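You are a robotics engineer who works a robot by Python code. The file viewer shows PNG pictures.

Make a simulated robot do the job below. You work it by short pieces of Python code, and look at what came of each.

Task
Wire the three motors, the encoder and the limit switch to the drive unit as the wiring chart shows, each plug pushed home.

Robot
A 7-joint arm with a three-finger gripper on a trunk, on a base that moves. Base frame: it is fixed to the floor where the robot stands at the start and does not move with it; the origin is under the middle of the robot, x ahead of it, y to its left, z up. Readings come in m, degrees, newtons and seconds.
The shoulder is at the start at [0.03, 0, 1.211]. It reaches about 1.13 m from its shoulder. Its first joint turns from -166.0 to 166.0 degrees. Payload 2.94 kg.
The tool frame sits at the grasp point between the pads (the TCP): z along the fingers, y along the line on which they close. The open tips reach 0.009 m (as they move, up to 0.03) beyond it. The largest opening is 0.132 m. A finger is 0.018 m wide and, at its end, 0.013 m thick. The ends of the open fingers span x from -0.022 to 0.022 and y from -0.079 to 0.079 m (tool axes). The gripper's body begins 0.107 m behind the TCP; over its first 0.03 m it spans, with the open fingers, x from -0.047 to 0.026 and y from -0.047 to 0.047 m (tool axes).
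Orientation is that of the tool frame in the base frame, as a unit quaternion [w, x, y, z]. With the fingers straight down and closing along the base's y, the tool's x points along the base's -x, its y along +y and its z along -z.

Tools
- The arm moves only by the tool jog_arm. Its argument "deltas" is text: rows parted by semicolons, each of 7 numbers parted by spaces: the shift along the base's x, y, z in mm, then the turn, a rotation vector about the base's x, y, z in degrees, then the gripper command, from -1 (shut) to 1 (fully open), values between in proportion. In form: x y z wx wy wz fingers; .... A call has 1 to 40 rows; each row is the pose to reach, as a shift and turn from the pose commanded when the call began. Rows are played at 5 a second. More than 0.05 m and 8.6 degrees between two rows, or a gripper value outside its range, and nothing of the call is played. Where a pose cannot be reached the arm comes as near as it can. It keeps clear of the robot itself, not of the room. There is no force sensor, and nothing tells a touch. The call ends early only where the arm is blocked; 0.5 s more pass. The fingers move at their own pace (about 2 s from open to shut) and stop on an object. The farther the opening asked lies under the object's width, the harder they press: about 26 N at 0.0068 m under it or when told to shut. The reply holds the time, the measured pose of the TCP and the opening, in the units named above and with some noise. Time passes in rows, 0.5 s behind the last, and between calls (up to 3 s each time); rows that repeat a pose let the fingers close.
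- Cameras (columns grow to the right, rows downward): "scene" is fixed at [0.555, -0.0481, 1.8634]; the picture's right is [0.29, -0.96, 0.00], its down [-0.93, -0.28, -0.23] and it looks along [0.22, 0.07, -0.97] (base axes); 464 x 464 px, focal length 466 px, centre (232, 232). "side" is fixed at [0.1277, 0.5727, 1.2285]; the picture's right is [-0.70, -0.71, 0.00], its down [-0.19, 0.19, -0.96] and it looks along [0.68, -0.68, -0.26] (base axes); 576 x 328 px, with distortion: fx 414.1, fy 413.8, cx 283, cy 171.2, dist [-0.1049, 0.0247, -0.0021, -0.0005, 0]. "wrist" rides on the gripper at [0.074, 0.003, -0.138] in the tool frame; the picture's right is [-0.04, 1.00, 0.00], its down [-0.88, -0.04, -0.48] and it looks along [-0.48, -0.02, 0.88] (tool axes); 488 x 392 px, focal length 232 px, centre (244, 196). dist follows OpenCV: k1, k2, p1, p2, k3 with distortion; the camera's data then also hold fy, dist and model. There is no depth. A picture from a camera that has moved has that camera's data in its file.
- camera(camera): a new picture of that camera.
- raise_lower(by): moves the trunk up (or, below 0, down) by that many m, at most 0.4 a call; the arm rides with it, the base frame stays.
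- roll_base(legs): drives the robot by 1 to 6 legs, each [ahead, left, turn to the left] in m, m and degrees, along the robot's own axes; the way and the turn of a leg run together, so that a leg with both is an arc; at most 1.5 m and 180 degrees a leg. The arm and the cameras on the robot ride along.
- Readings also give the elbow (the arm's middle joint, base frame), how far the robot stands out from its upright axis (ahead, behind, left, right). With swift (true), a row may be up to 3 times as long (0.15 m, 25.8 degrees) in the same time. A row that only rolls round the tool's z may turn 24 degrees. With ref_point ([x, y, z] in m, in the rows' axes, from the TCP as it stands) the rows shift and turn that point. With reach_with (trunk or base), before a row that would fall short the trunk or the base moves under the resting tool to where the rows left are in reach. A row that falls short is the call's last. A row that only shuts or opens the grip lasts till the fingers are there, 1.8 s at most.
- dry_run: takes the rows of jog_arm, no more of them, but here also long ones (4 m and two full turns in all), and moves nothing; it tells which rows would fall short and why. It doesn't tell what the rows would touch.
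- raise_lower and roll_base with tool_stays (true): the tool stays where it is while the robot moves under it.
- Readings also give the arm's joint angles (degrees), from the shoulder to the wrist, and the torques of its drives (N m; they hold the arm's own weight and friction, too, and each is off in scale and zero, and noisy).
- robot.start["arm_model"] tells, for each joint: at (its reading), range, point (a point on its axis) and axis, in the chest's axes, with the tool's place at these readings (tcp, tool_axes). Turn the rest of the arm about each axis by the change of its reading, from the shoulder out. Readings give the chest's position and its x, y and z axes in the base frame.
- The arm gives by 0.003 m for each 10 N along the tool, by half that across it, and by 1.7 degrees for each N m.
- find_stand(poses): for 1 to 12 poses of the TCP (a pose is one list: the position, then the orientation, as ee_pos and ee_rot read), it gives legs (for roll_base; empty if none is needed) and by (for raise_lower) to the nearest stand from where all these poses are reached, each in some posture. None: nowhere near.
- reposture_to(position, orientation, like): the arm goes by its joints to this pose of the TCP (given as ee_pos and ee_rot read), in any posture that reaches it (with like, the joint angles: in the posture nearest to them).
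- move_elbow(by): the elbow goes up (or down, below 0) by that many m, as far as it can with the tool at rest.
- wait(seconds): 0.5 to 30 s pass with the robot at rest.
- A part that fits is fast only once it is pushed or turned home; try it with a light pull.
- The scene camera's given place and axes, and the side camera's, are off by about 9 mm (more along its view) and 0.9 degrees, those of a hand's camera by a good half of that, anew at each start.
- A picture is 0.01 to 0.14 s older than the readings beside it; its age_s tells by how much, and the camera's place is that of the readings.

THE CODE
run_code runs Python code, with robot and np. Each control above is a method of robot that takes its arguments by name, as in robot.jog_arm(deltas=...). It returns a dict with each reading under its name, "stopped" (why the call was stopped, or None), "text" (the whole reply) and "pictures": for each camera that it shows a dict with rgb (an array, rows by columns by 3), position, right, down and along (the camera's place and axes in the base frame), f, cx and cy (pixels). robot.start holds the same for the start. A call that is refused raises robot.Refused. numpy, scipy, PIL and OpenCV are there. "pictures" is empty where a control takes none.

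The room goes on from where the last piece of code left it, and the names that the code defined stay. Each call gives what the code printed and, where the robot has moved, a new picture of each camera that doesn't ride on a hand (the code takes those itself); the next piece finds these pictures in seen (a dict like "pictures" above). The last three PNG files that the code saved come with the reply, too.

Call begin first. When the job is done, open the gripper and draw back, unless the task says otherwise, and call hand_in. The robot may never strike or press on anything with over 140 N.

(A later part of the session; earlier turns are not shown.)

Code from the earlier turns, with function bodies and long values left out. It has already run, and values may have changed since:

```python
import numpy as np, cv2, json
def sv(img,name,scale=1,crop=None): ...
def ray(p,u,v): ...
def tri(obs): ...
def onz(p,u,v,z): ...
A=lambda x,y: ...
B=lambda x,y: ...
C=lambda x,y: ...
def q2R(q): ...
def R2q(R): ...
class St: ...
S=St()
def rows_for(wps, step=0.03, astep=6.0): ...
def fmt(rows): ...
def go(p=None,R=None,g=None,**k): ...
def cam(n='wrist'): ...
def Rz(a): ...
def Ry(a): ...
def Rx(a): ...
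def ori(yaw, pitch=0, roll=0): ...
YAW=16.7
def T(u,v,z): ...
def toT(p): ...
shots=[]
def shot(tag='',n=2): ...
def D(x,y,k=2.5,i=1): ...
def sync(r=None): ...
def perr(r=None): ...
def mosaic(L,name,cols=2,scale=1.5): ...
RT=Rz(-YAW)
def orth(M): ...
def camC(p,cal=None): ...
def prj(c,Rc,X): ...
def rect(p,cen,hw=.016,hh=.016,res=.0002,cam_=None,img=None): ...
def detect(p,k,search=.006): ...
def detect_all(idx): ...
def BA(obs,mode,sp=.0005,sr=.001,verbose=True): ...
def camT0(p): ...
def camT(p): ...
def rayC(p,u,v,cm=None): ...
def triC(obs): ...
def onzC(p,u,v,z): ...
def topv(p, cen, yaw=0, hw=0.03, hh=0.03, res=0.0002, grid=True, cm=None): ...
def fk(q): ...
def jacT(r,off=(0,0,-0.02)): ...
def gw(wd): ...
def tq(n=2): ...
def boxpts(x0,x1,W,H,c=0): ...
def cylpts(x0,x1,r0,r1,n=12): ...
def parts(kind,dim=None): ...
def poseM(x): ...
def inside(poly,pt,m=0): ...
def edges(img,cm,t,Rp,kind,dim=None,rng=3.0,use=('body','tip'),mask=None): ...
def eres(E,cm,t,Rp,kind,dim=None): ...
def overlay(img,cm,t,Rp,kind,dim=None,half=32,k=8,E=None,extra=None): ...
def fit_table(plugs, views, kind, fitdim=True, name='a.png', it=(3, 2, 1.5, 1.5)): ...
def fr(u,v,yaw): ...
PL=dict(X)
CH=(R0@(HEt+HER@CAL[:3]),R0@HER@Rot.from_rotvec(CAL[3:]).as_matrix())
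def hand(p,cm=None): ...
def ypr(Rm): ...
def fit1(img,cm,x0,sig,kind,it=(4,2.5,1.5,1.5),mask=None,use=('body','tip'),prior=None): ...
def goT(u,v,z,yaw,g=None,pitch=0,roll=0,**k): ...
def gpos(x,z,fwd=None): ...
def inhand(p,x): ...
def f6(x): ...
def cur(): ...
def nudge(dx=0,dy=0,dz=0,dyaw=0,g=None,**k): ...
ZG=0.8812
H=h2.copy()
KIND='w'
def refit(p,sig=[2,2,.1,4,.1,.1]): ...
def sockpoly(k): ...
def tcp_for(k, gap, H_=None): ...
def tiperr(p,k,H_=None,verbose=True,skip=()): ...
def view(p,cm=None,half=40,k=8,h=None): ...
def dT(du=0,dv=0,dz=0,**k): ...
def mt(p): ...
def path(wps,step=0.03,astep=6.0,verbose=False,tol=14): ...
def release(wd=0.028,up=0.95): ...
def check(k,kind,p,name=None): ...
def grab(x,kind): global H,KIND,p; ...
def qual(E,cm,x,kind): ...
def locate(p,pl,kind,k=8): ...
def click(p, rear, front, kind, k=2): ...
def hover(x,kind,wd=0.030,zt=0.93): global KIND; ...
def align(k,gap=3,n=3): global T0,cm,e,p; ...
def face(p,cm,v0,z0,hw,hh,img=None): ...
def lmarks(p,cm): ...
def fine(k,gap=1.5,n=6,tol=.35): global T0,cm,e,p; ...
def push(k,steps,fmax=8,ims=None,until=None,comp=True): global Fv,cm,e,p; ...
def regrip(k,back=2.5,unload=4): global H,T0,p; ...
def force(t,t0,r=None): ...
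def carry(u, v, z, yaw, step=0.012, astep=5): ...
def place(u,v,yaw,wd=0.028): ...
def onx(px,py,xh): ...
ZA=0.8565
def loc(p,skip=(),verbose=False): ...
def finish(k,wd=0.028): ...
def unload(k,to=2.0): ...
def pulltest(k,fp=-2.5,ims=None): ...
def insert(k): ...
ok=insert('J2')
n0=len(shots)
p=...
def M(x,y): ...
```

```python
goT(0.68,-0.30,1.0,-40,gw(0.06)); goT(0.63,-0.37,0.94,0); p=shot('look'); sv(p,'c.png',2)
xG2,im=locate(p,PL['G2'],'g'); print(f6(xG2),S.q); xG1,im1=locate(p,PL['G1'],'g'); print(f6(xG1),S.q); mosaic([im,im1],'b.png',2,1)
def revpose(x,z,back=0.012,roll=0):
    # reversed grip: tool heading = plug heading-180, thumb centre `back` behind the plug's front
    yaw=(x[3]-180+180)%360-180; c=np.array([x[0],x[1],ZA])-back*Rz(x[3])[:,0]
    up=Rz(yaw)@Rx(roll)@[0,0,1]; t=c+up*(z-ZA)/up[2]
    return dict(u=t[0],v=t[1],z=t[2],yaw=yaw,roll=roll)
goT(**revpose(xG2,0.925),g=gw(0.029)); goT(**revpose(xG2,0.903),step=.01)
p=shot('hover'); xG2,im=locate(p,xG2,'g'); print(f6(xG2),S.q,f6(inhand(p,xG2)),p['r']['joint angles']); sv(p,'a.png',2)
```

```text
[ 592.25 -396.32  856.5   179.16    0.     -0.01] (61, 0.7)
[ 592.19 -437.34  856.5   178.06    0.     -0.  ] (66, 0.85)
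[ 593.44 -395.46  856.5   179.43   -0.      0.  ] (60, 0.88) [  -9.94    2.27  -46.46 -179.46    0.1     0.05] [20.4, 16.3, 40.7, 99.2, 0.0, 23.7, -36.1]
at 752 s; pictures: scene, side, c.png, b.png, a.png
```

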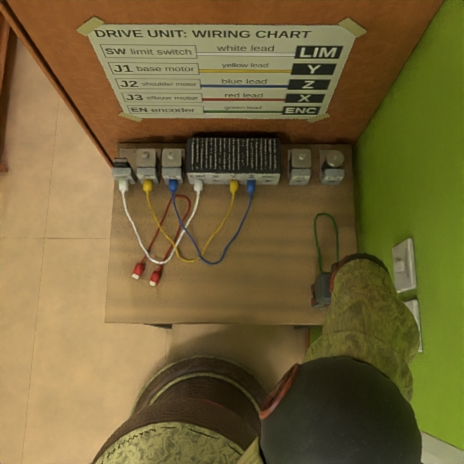

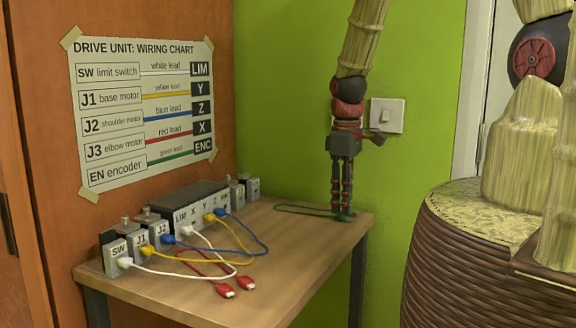

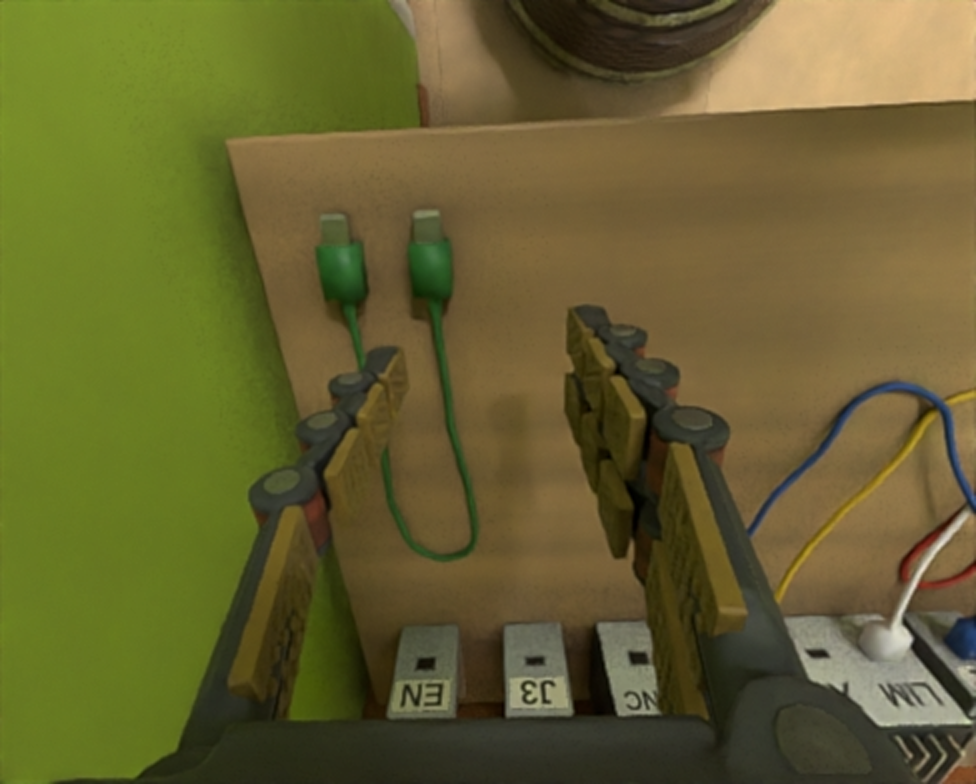

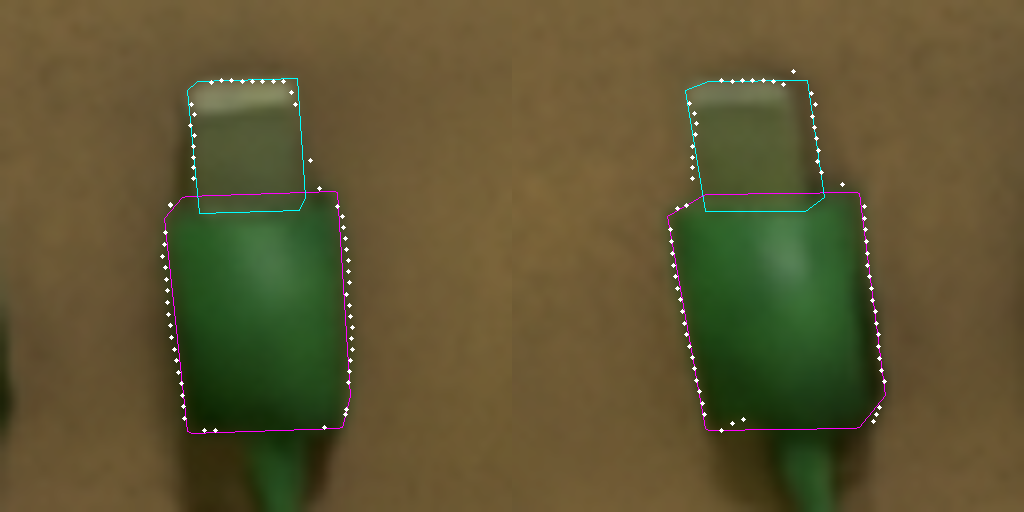

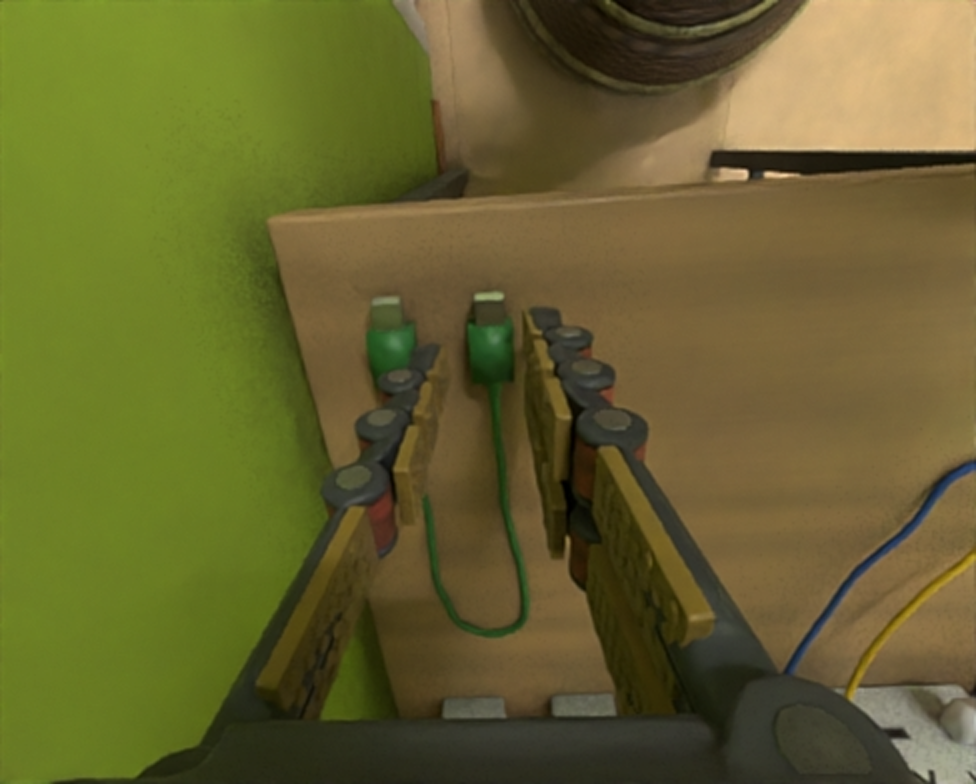

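```python
def grab_rev(x,kind,zg=ZG):
    global H,KIND,p; KIND=kind
    c=cur(); go(T(c[0],c[1],c[2])+S.R[:,2]*(c[2]-zg-0.005)/abs(S.R[2,2]),step=.006); T0_=tq(1)[0]; go(S.p+S.R[:,2]*0.005,step=.002)
    p=shot('down'); x,im1=locate(p,x,kind); h=inhand(p,x); Fv=force(mt(p),T0_); print('down',f6(x),f6(h),'F',Fv.round(1),S.q)
    if Fv[2]<-3: print('contact below'); nudge(dz=10); sv(p,'a.png',2); raise RuntimeError('contact')
    go(g=gw(0.021)); go(g=gw(0.008)); robot.wait(seconds=0.5)
    h[1]=0; h[5]=0; nudge(dz=12,step=.004); p=shot('lift'); H,E=fit1(p['rgb'],CH,h,[3,2,.1,4,.1,.1],kind); print('H',f6(H),p['r']['gripper_width'])
    mosaic([im1,overlay(p['rgb'],CH,*poseM(H),kind,E=E)],'b.png',2,1)
    assert abs(p['r']['gripper_width']-0.018)<0.0012
nudge(dx=1.5,dy=2); grab_rev(xG2,'g')
H[3]=H[3]%360
carry(0.61,-0.33,ZA+0.012,145); place(0.635,-0.265,112)
goT(0.63,-0.36,0.945,0,gw(0.08)); p=shot('look'); sv(p,'a.png',2)
```

```text
down [ 593.63 -395.29  856.5   179.96   -0.      0.  ] [ -10.9    -0.08  -24.56 -178.99    0.09    0.15] F [-0.   0.1 -0.3] (63, 0.81)
H [ -10.45   -0.1   -24.55 -179.91    0.09    0.  ] 0.0181
at 774 s; pictures: scene, side, b.png, a.png
```

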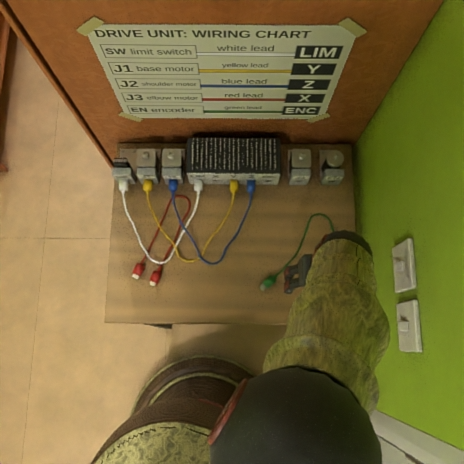

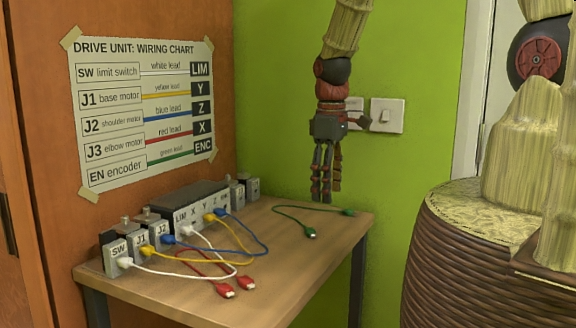

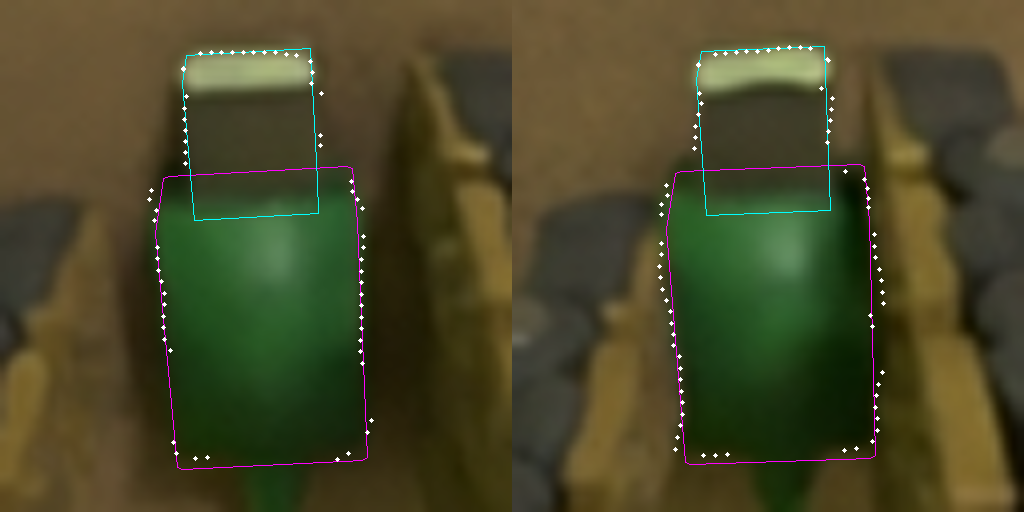

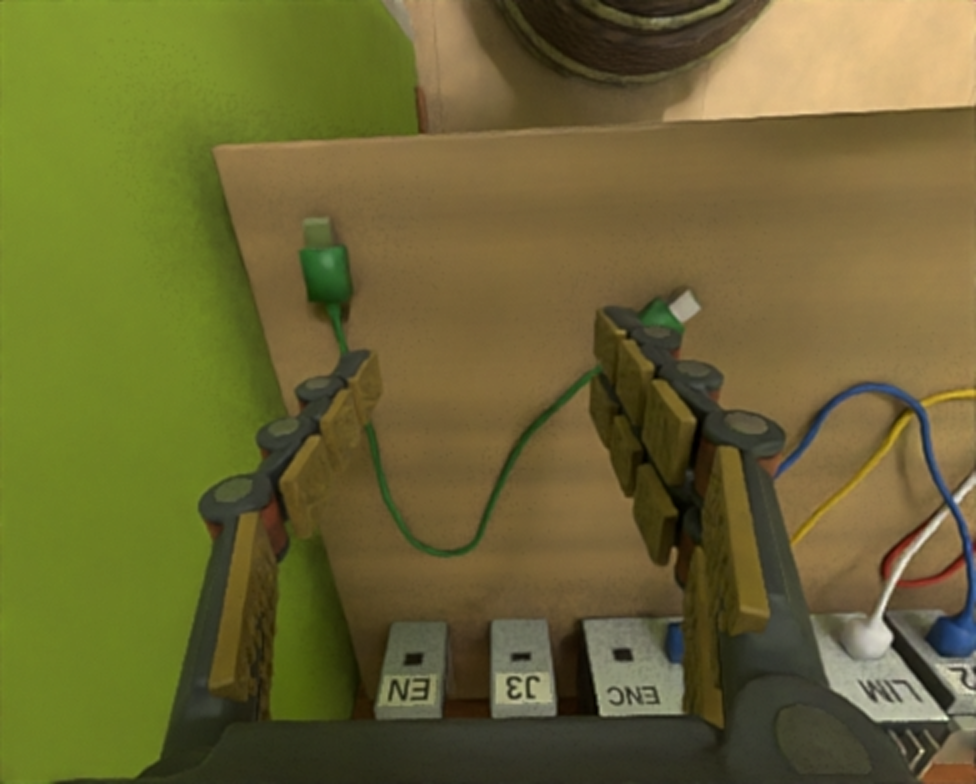

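```python
xG1,im=locate(p,xG1,'g'); print(f6(xG1),S.q)
print('hand up axis',-(RT@ori(YAW,0,-8))[:,2])
goT(0.605,-0.38,0.93,0,gw(0.029),roll=-8); print(S.last['joint angles'])
goT(**revpose(xG1,0.925,roll=-8),step=.008); goT(**revpose(xG1,0.905,roll=-8),step=.006)
p=shot('hover'); xG1,im=locate(p,xG1,'g'); print(f6(xG1),S.q,f6(inhand(p,xG1)),p['r']['joint angles'],perr()); sv(p,'a.png',2); sv(im,'b.png')
tcp,pts,axs=fk(p['r']['joint angles']); print([toT(q+p['r']['chest position']).round(3) for q in pts[3:]])
```

```text
[ 591.62 -437.09  856.5   178.48    0.     -0.  ] (62, 0.85)
hand up axis [0.     0.1392 0.9903]
[15.0, 9.9, 42.8, 103.0, -18.7, 21.3, -14.4]
[ 592.48 -437.25  856.5   180.19   -0.      0.  ] (62, 0.82) [  -9.31    0.49  -47.58 -178.45    0.39   -7.71] [20.2, 15.5, 42.4, 98.3, -18.5, 20.3, -18.4] (array([-1.9065, -0.5476, -0.4   ]), array([0.2682, 0.1156, 0.2437]))
[array([ 0.437, -0.272,  1.534]), array([ 0.51 , -0.327,  1.43 ]), array([ 0.602, -0.395,  1.174]), array([ 0.601, -0.404,  1.104])]
at 780 s; pictures: scene, side, a.png, b.png
```

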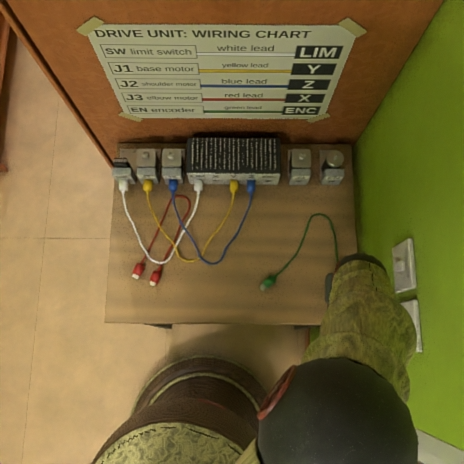

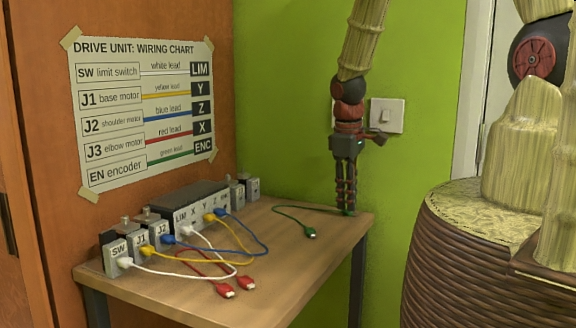

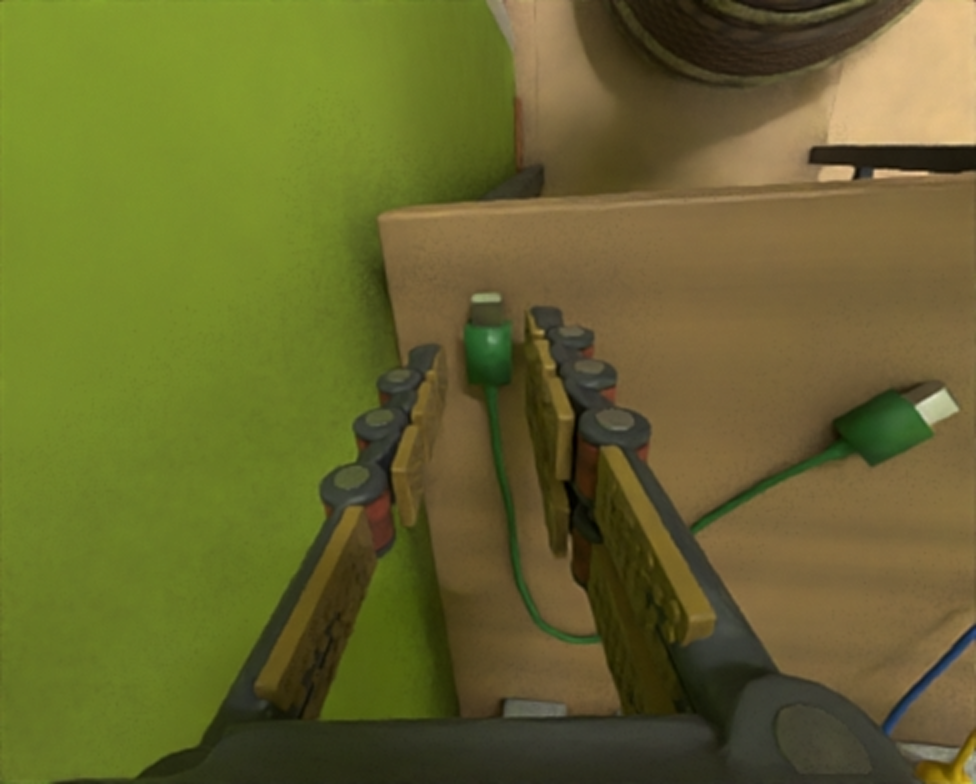

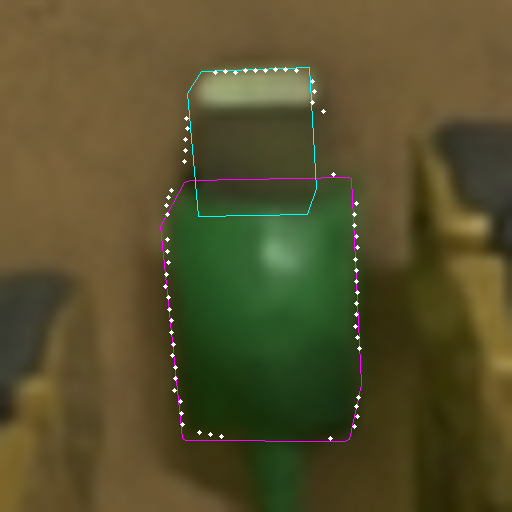

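```python
dT(1.5,0.3,0); grab_rev(xG1,'g',zg=0.8848); H[3]=H[3]%360
dT(0,55,4,step=.008)
carry(0.585,-0.35,ZA+0.016,165); sv(cam('side'),'c.png',5,(240,170,390,260))
carry(0.582,-0.29,ZA+0.02,125); p=shot('tow'); sv(p,'a.png',2)
```

```text
down [ 593.17 -437.84  856.5   178.93   -0.      0.  ] [ -10.97   -0.19  -28.18 -179.66    0.2    -7.76] F [ 0.1  0.1 -0.3] (67, 0.69)
H [ -11.9    -0.04  -28.15 -180.12    0.2     0.  ] 0.0189
at 796 s; pictures: scene, side, b.png, c.png, a.png
```

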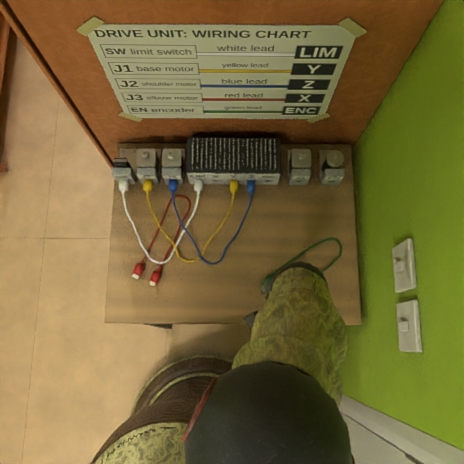

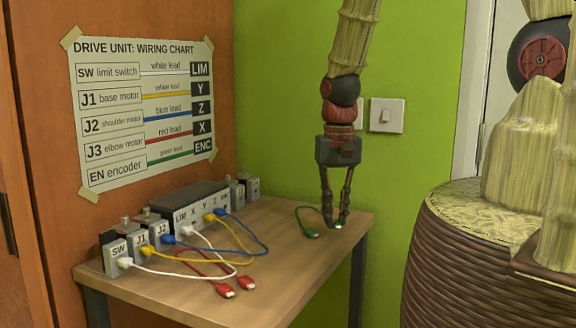

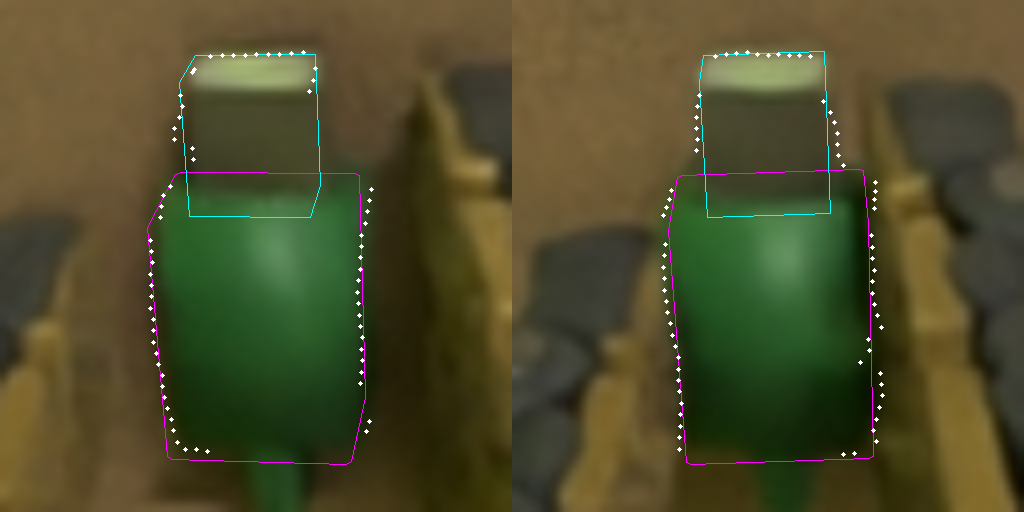

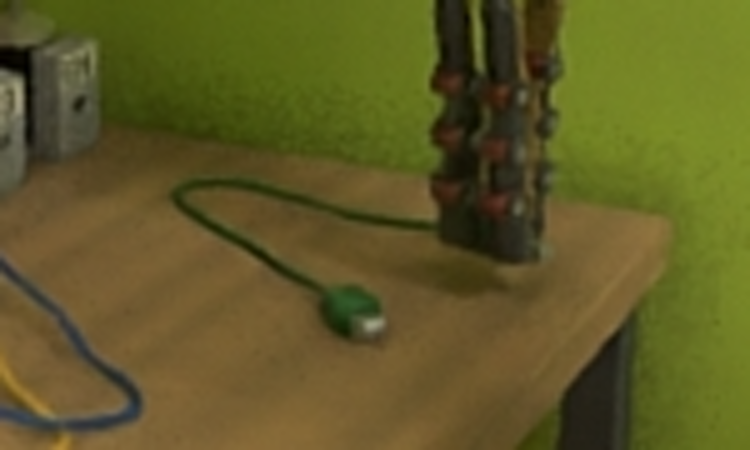

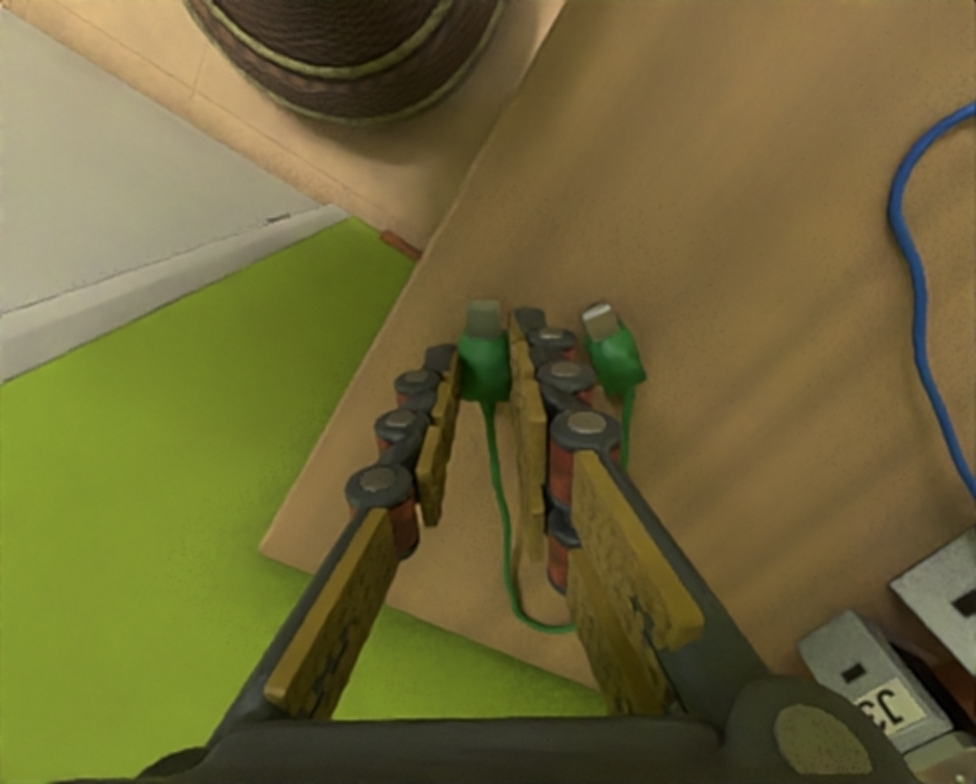

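```python
print(f6(refit(p,[3,2,3,4,10,.1])[0]))
carry(0.585,-0.24,ZA+0.02,108); carry(0.59,-0.195,ZA+0.016,100)
place(0.59,-0.195,100)
goT(0.62,-0.25,0.945,0,gw(0.1)); p=shot('look'); sv(p,'c.png',2)
goT(0.625,-0.25,0.945,105,gw(0.1)); p=shot('look'); sv(p,'a.png',2)
```

```text
[-16.03   0.16 -17.24 179.4  -15.32  -0.  ]
at 814 s; pictures: scene, side, c.png, a.png
```

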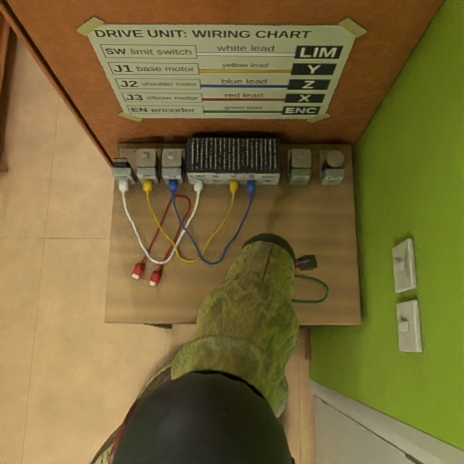

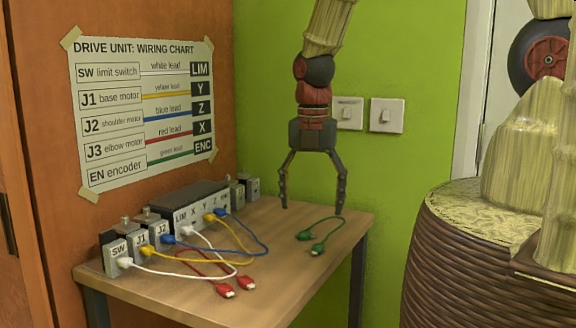

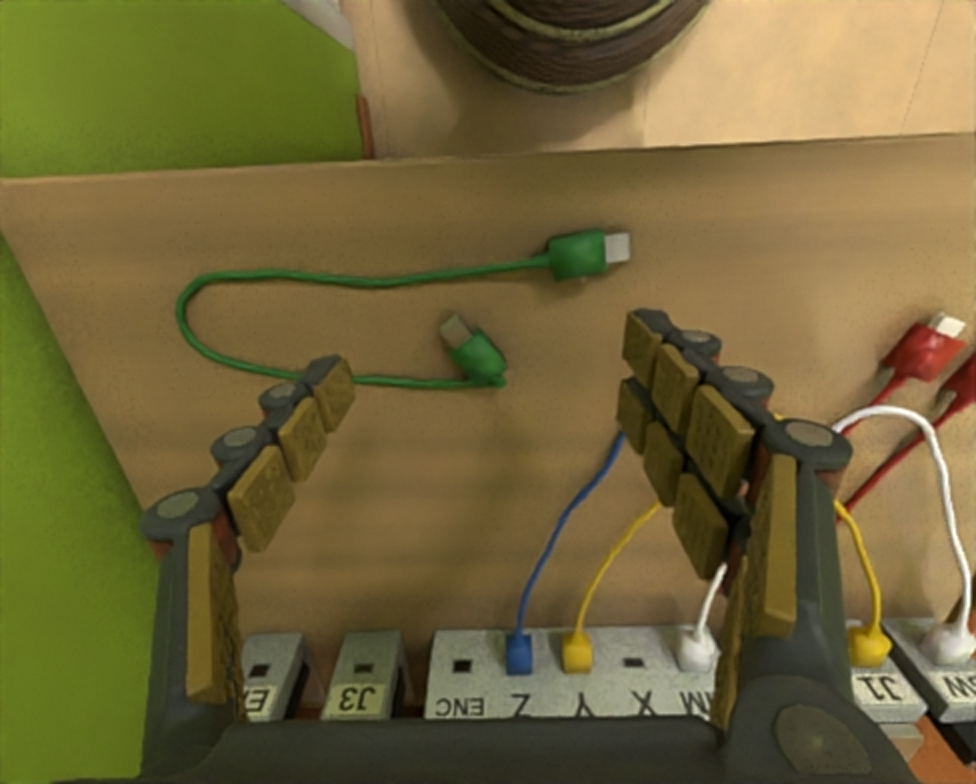

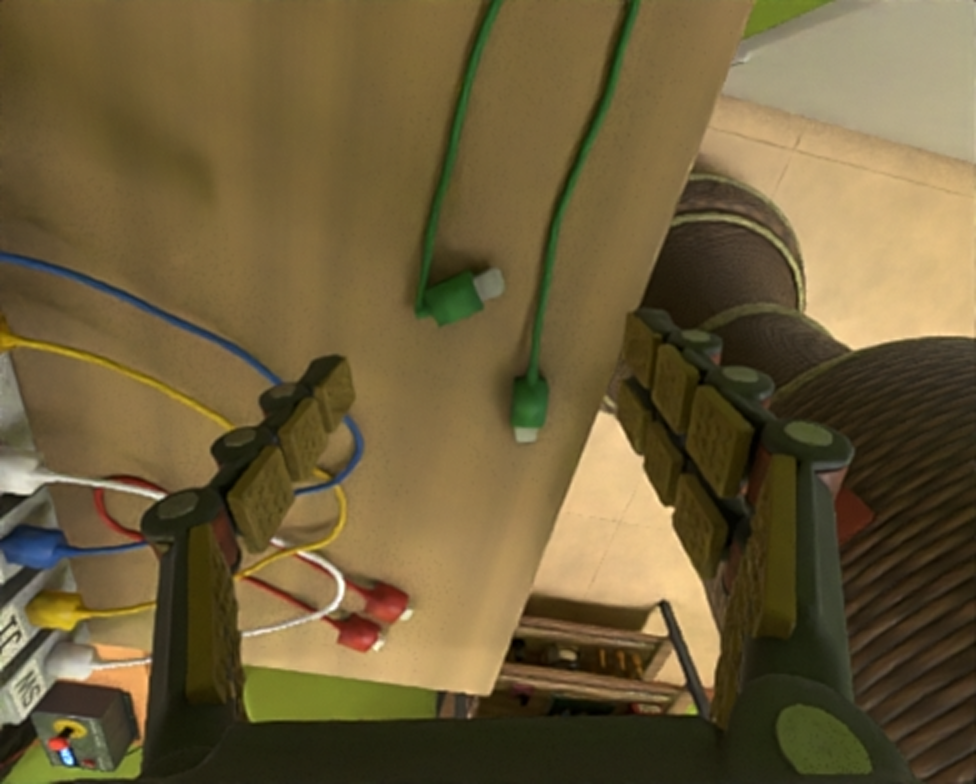

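```python
xG2,im=click(p,(432,305),(474,292),'g'); xG1,im1=click(p,(531,381),(529,427),'g')
print(onzC(p,543/2,285/2,.853),onzC(p,538/2,340/2,.853),onzC(p,421/2,305/2,.855),onzC(p,430/2,250/2,.853))
goT(**revpose(xG2,0.935,back=0.001),g=gw(0.026)); goT(**revpose(xG2,0.903,back=0.001),step=.01)
p=shot('hover'); xG2,im=locate(p,xG2,'g'); print(f6(xG2),S.q,f6(inhand(p,xG2))); sv(p,'a.png',2)
def footprint(p,wd,zt=0.853):
    th,Rh=hand(p); im=topv(p,[th[0],th[1],zt],ypr(Rh)[0],.05,.05,.000125,False)
    for x0,x1,y0,y1 in [(4,22,wd/2,wd/2+13),(-22,-4,wd/2,wd/2+13),(-9,9,-wd/2-13,-wd/2)]:
        cv2.rectangle(im,(int(400-y0*8),int(400-x0*8)),(int(400-y1*8),int(400-x1*8)),(255,0,255),1)
    return im
th,Rh=hand(p); q=shots[-3]; im=topv(q,[th[0],th[1],.854],ypr(Rh)[0],.05,.05,.000125,False); wd=26
for x0,x1,y0,y1 in [(4,22,wd/2,wd/2+13),(-22,-4,wd/2,wd/2+13),(-9,9,-wd/2-13,-wd/2)]:
    cv2.rectangle(im,(int(400-y0*8),int(400-x0*8)),(int(400-y1*8),int(400-x1*8)),(255,0,255),1)
sv(im,'b.png')
```

```text
click [ 630.52 -263.29  856.5  -146.12    0.      0.  ] (57, 0.75)
click [ 588.04 -196.51  856.5    99.43    0.     -0.  ] (56, 0.82)
[ 0.5989 -0.271   0.853 ] [ 0.5935 -0.2425  0.853 ] [ 0.6557 -0.2485  0.855 ] [ 0.6558 -0.2754  0.853 ]
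[ 631.05 -262.57  856.5  -144.07   -0.     -0.  ] (52, 0.88) [   2.62    0.    -46.22 -178.      0.22    0.1 ]
at 819 s; pictures: scene, side, a.png, b.png
```

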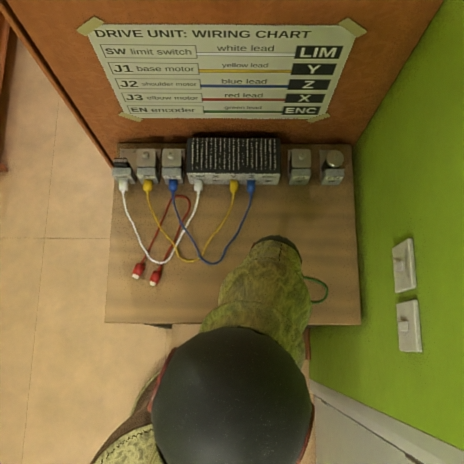

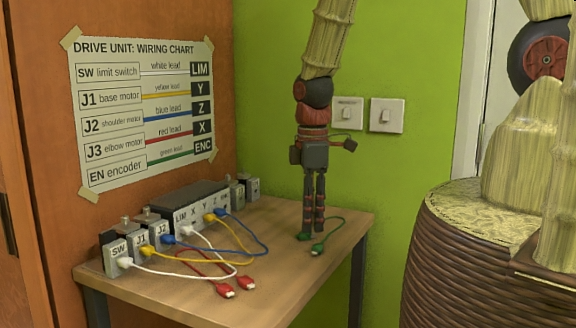

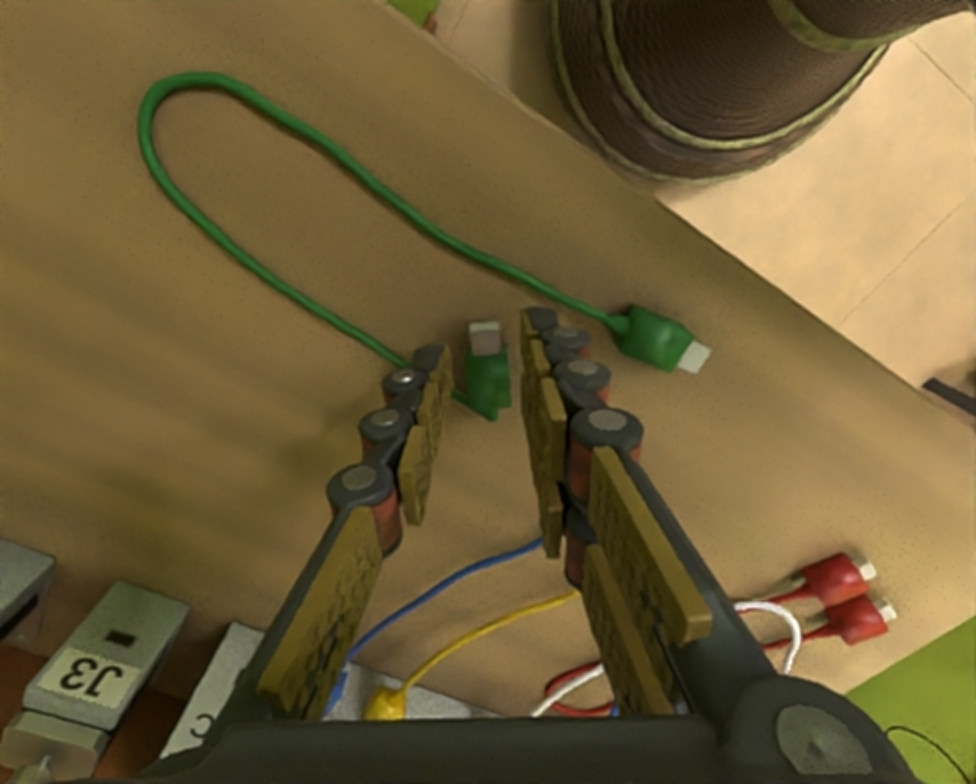

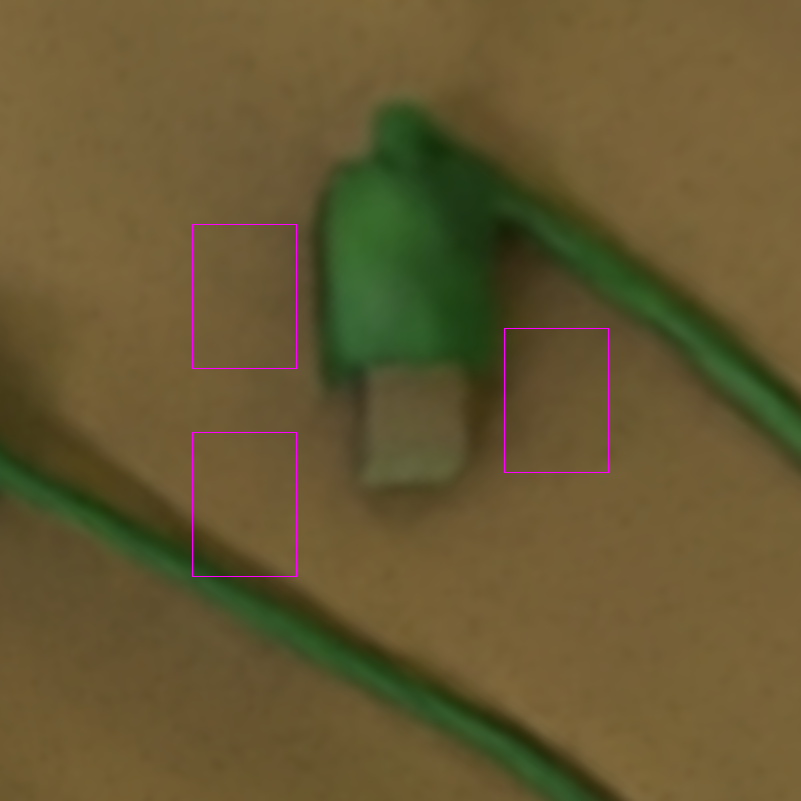

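```python
nudge(dx=4.5,dy=-0.5,dyaw=1); grab_rev(xG2,'g'); H[3]=H[3]%360
carry(0.655,-0.25,ZA+0.012,160); carry(0.675,-0.235,ZA+0.012,100); place(0.685,-0.235,78)
goT(0.66,-0.26,0.945,0,gw(0.1)); p=shot('look'); sv(p,'c.png',2)
goT(0.67,-0.27,0.94,80,gw(0.08)); p=shot('look'); sv(p,'a.png',2)
```

```text
down [ 630.93 -261.4   856.5  -144.04   -0.     -0.  ] [  -2.35    0.49  -24.25 -178.84    0.21    0.16] F [-0.2  0.1  0. ] (47, 0.81)
H [  -2.24   -0.05  -24.24 -180.63    0.2    -0.  ] 0.0179
at 850 s; pictures: scene, side, b.png, c.png, a.png
```

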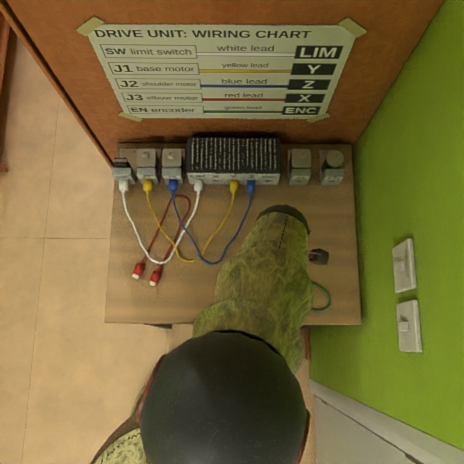

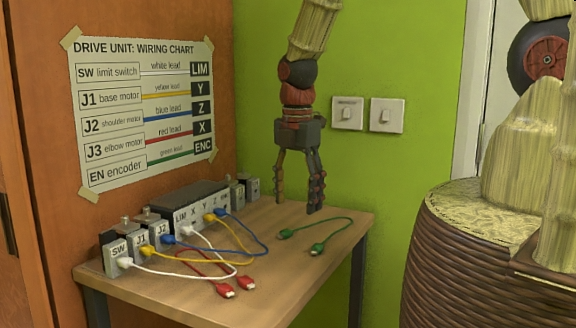

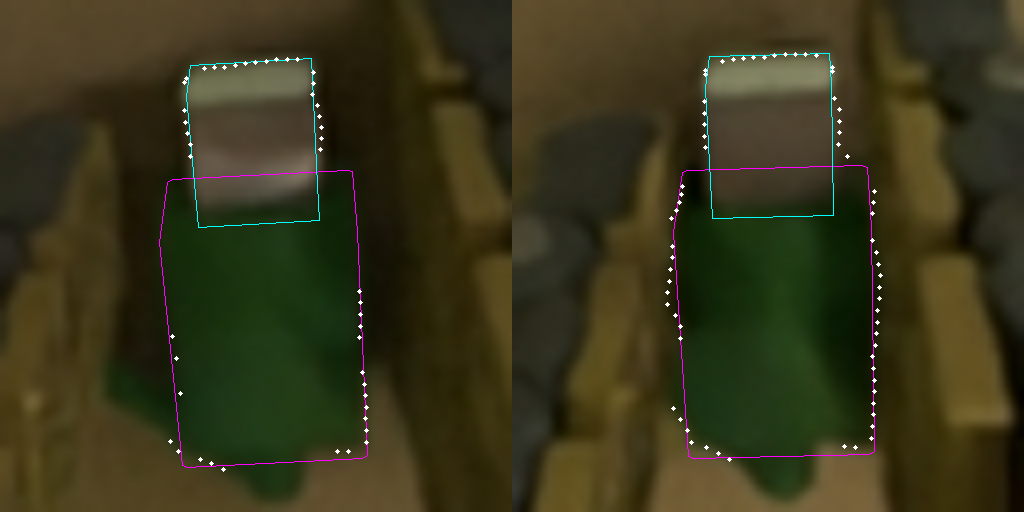

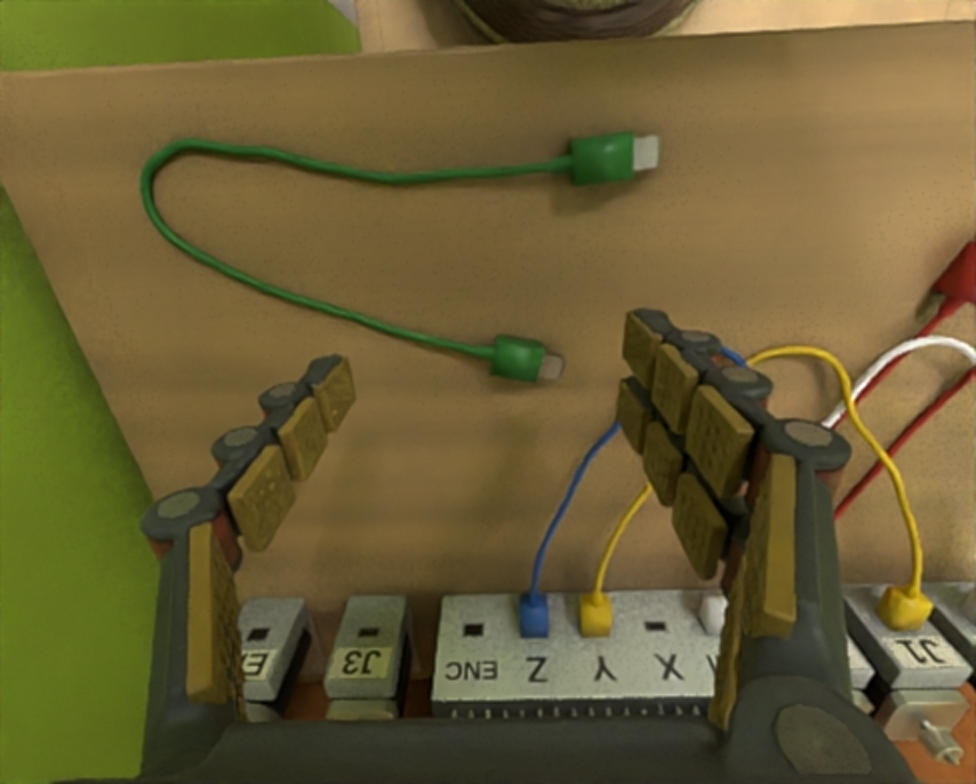

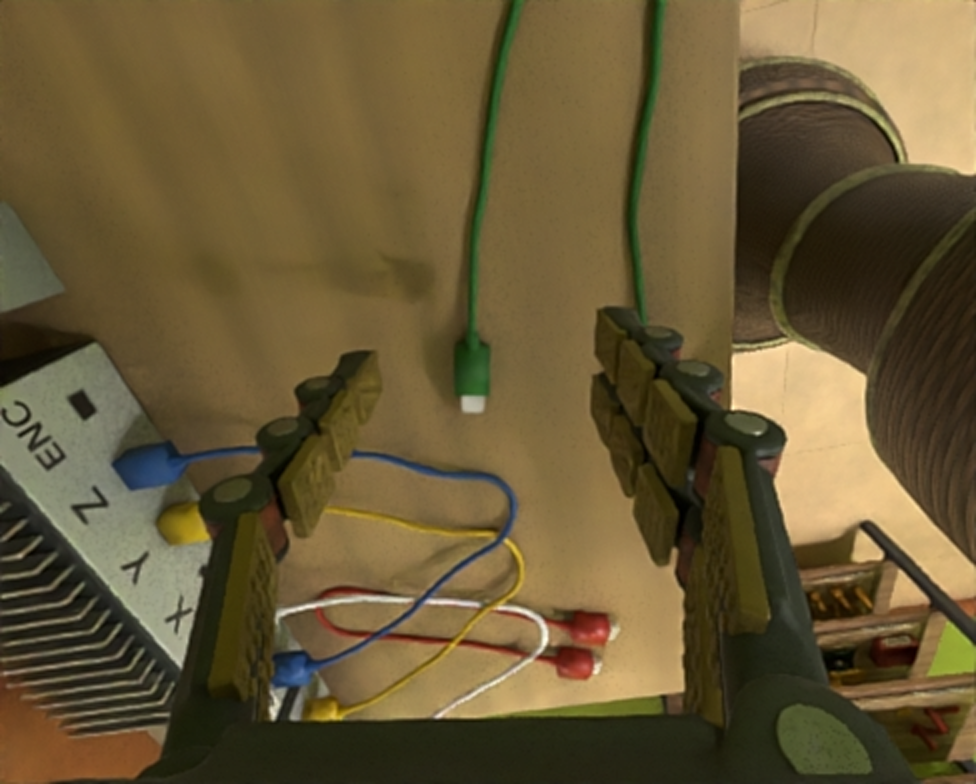

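```python
FWD=0.0235
x,im=click(p,(472,346),(472,395),'g'); xG1,_=click(shots[-2],(573,160),(632,156),'g')
x=hover(x,'g',wd=0.029,zt=0.93); assert S.q[1]>0.6
grab(x,'g'); assert abs(S.last['gripper_width']-0.018)<0.001
carry(0.70,-0.25,0.885,70); carry(0.77,-0.30,0.888,35); carry(0.81,-0.37,0.888,5)
align('EN',n=1); fine('EN')
```

```text
click [ 684.21 -235.71  856.5    77.21    0.      0.  ] (61, 0.92)
click [ 588.77 -196.91  856.5    94.98    0.      0.  ] (74, 0.89)
hover0 [ 684.03 -234.86  856.5    76.77    0.      0.  ] (67, 0.79)
hover [ 684.58 -235.14  856.5    77.      0.      0.  ] [ 23.41  -1.85 -45.98  -0.06  -0.17  -0.29] (78, 0.77) 0.0285
down [ 684.54 -234.92  856.5    76.48    0.01    0.  ] [ 24.88  -1.28 -24.32  -0.51  -0.15  -0.2 ] F [-0.2 -0.2  0.2]
down [ 682.81 -236.3   856.5    76.27    0.01    0.  ] [ 22.49  -0.49 -23.4   -0.71  -0.26  -0.3 ] F [-0.1 -0.   0.3]
down [ 684.24 -234.94  856.5    76.76    0.01   -0.  ] [ 24.39   0.21 -24.44  -0.25  -0.03  -0.19] F [-0.1  0.1  0.2]
closed [ 24.62  -0.2  -24.44  -0.97   0.    -0.19] z from this view -0.0247 0.0178
lift [ 24.94  -0.19 -24.59  -0.85   0.03  -0.19] 0.0178
H [ 24.78  -0.2  -24.57  -0.91   0.    -0.19]
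pre [ 25.06  -0.33 -24.57  -1.19   0.01  -0.19] 0.0178
loc [-0.5  -0.04 -0.32  0.12  0.   -0.11] J3(-0.4,-0.0) ENC(-0.4,0.0) L-429(0.2,-0.4) L-344(-0.1,-0.2) L-270(0.3,0.3) L-286(0.1,0.1)
tip-socket [-16.4   -1.28  -2.18] ypr [ 0.07  0.2  -0.19] cmd err [-1.31 -1.32 -2.05]
loc [-0.62 -0.13  0.28  0.07 -0.02 -0.01] J3(-0.2,0.0) ENC(-0.3,0.1) L-344(-0.1,-0.2) L-352(-0.0,-0.2) L-270(0.3,0.1) L-286(0.2,0.1)
tip-socket [-3.58 -0.19  0.58] ypr [ 0.02  0.31 -0.19] cmd err [-1.85 -1.49 -1.4 ]
inhand [ 24.75  -0.22 -24.59  -0.91   0.03  -0.19]
fine [-3.63 -0.2   0.59] [ 0.02  0.31 -0.19]
fine [-2.83  0.2   1.1 ] [-0.02  0.36 -0.26]
fine [-1.56 -0.23  0.11] [ 0.04  0.23 -0.23]
at 882 s; pictures: scene, side, b.png, a.png, c.png
```

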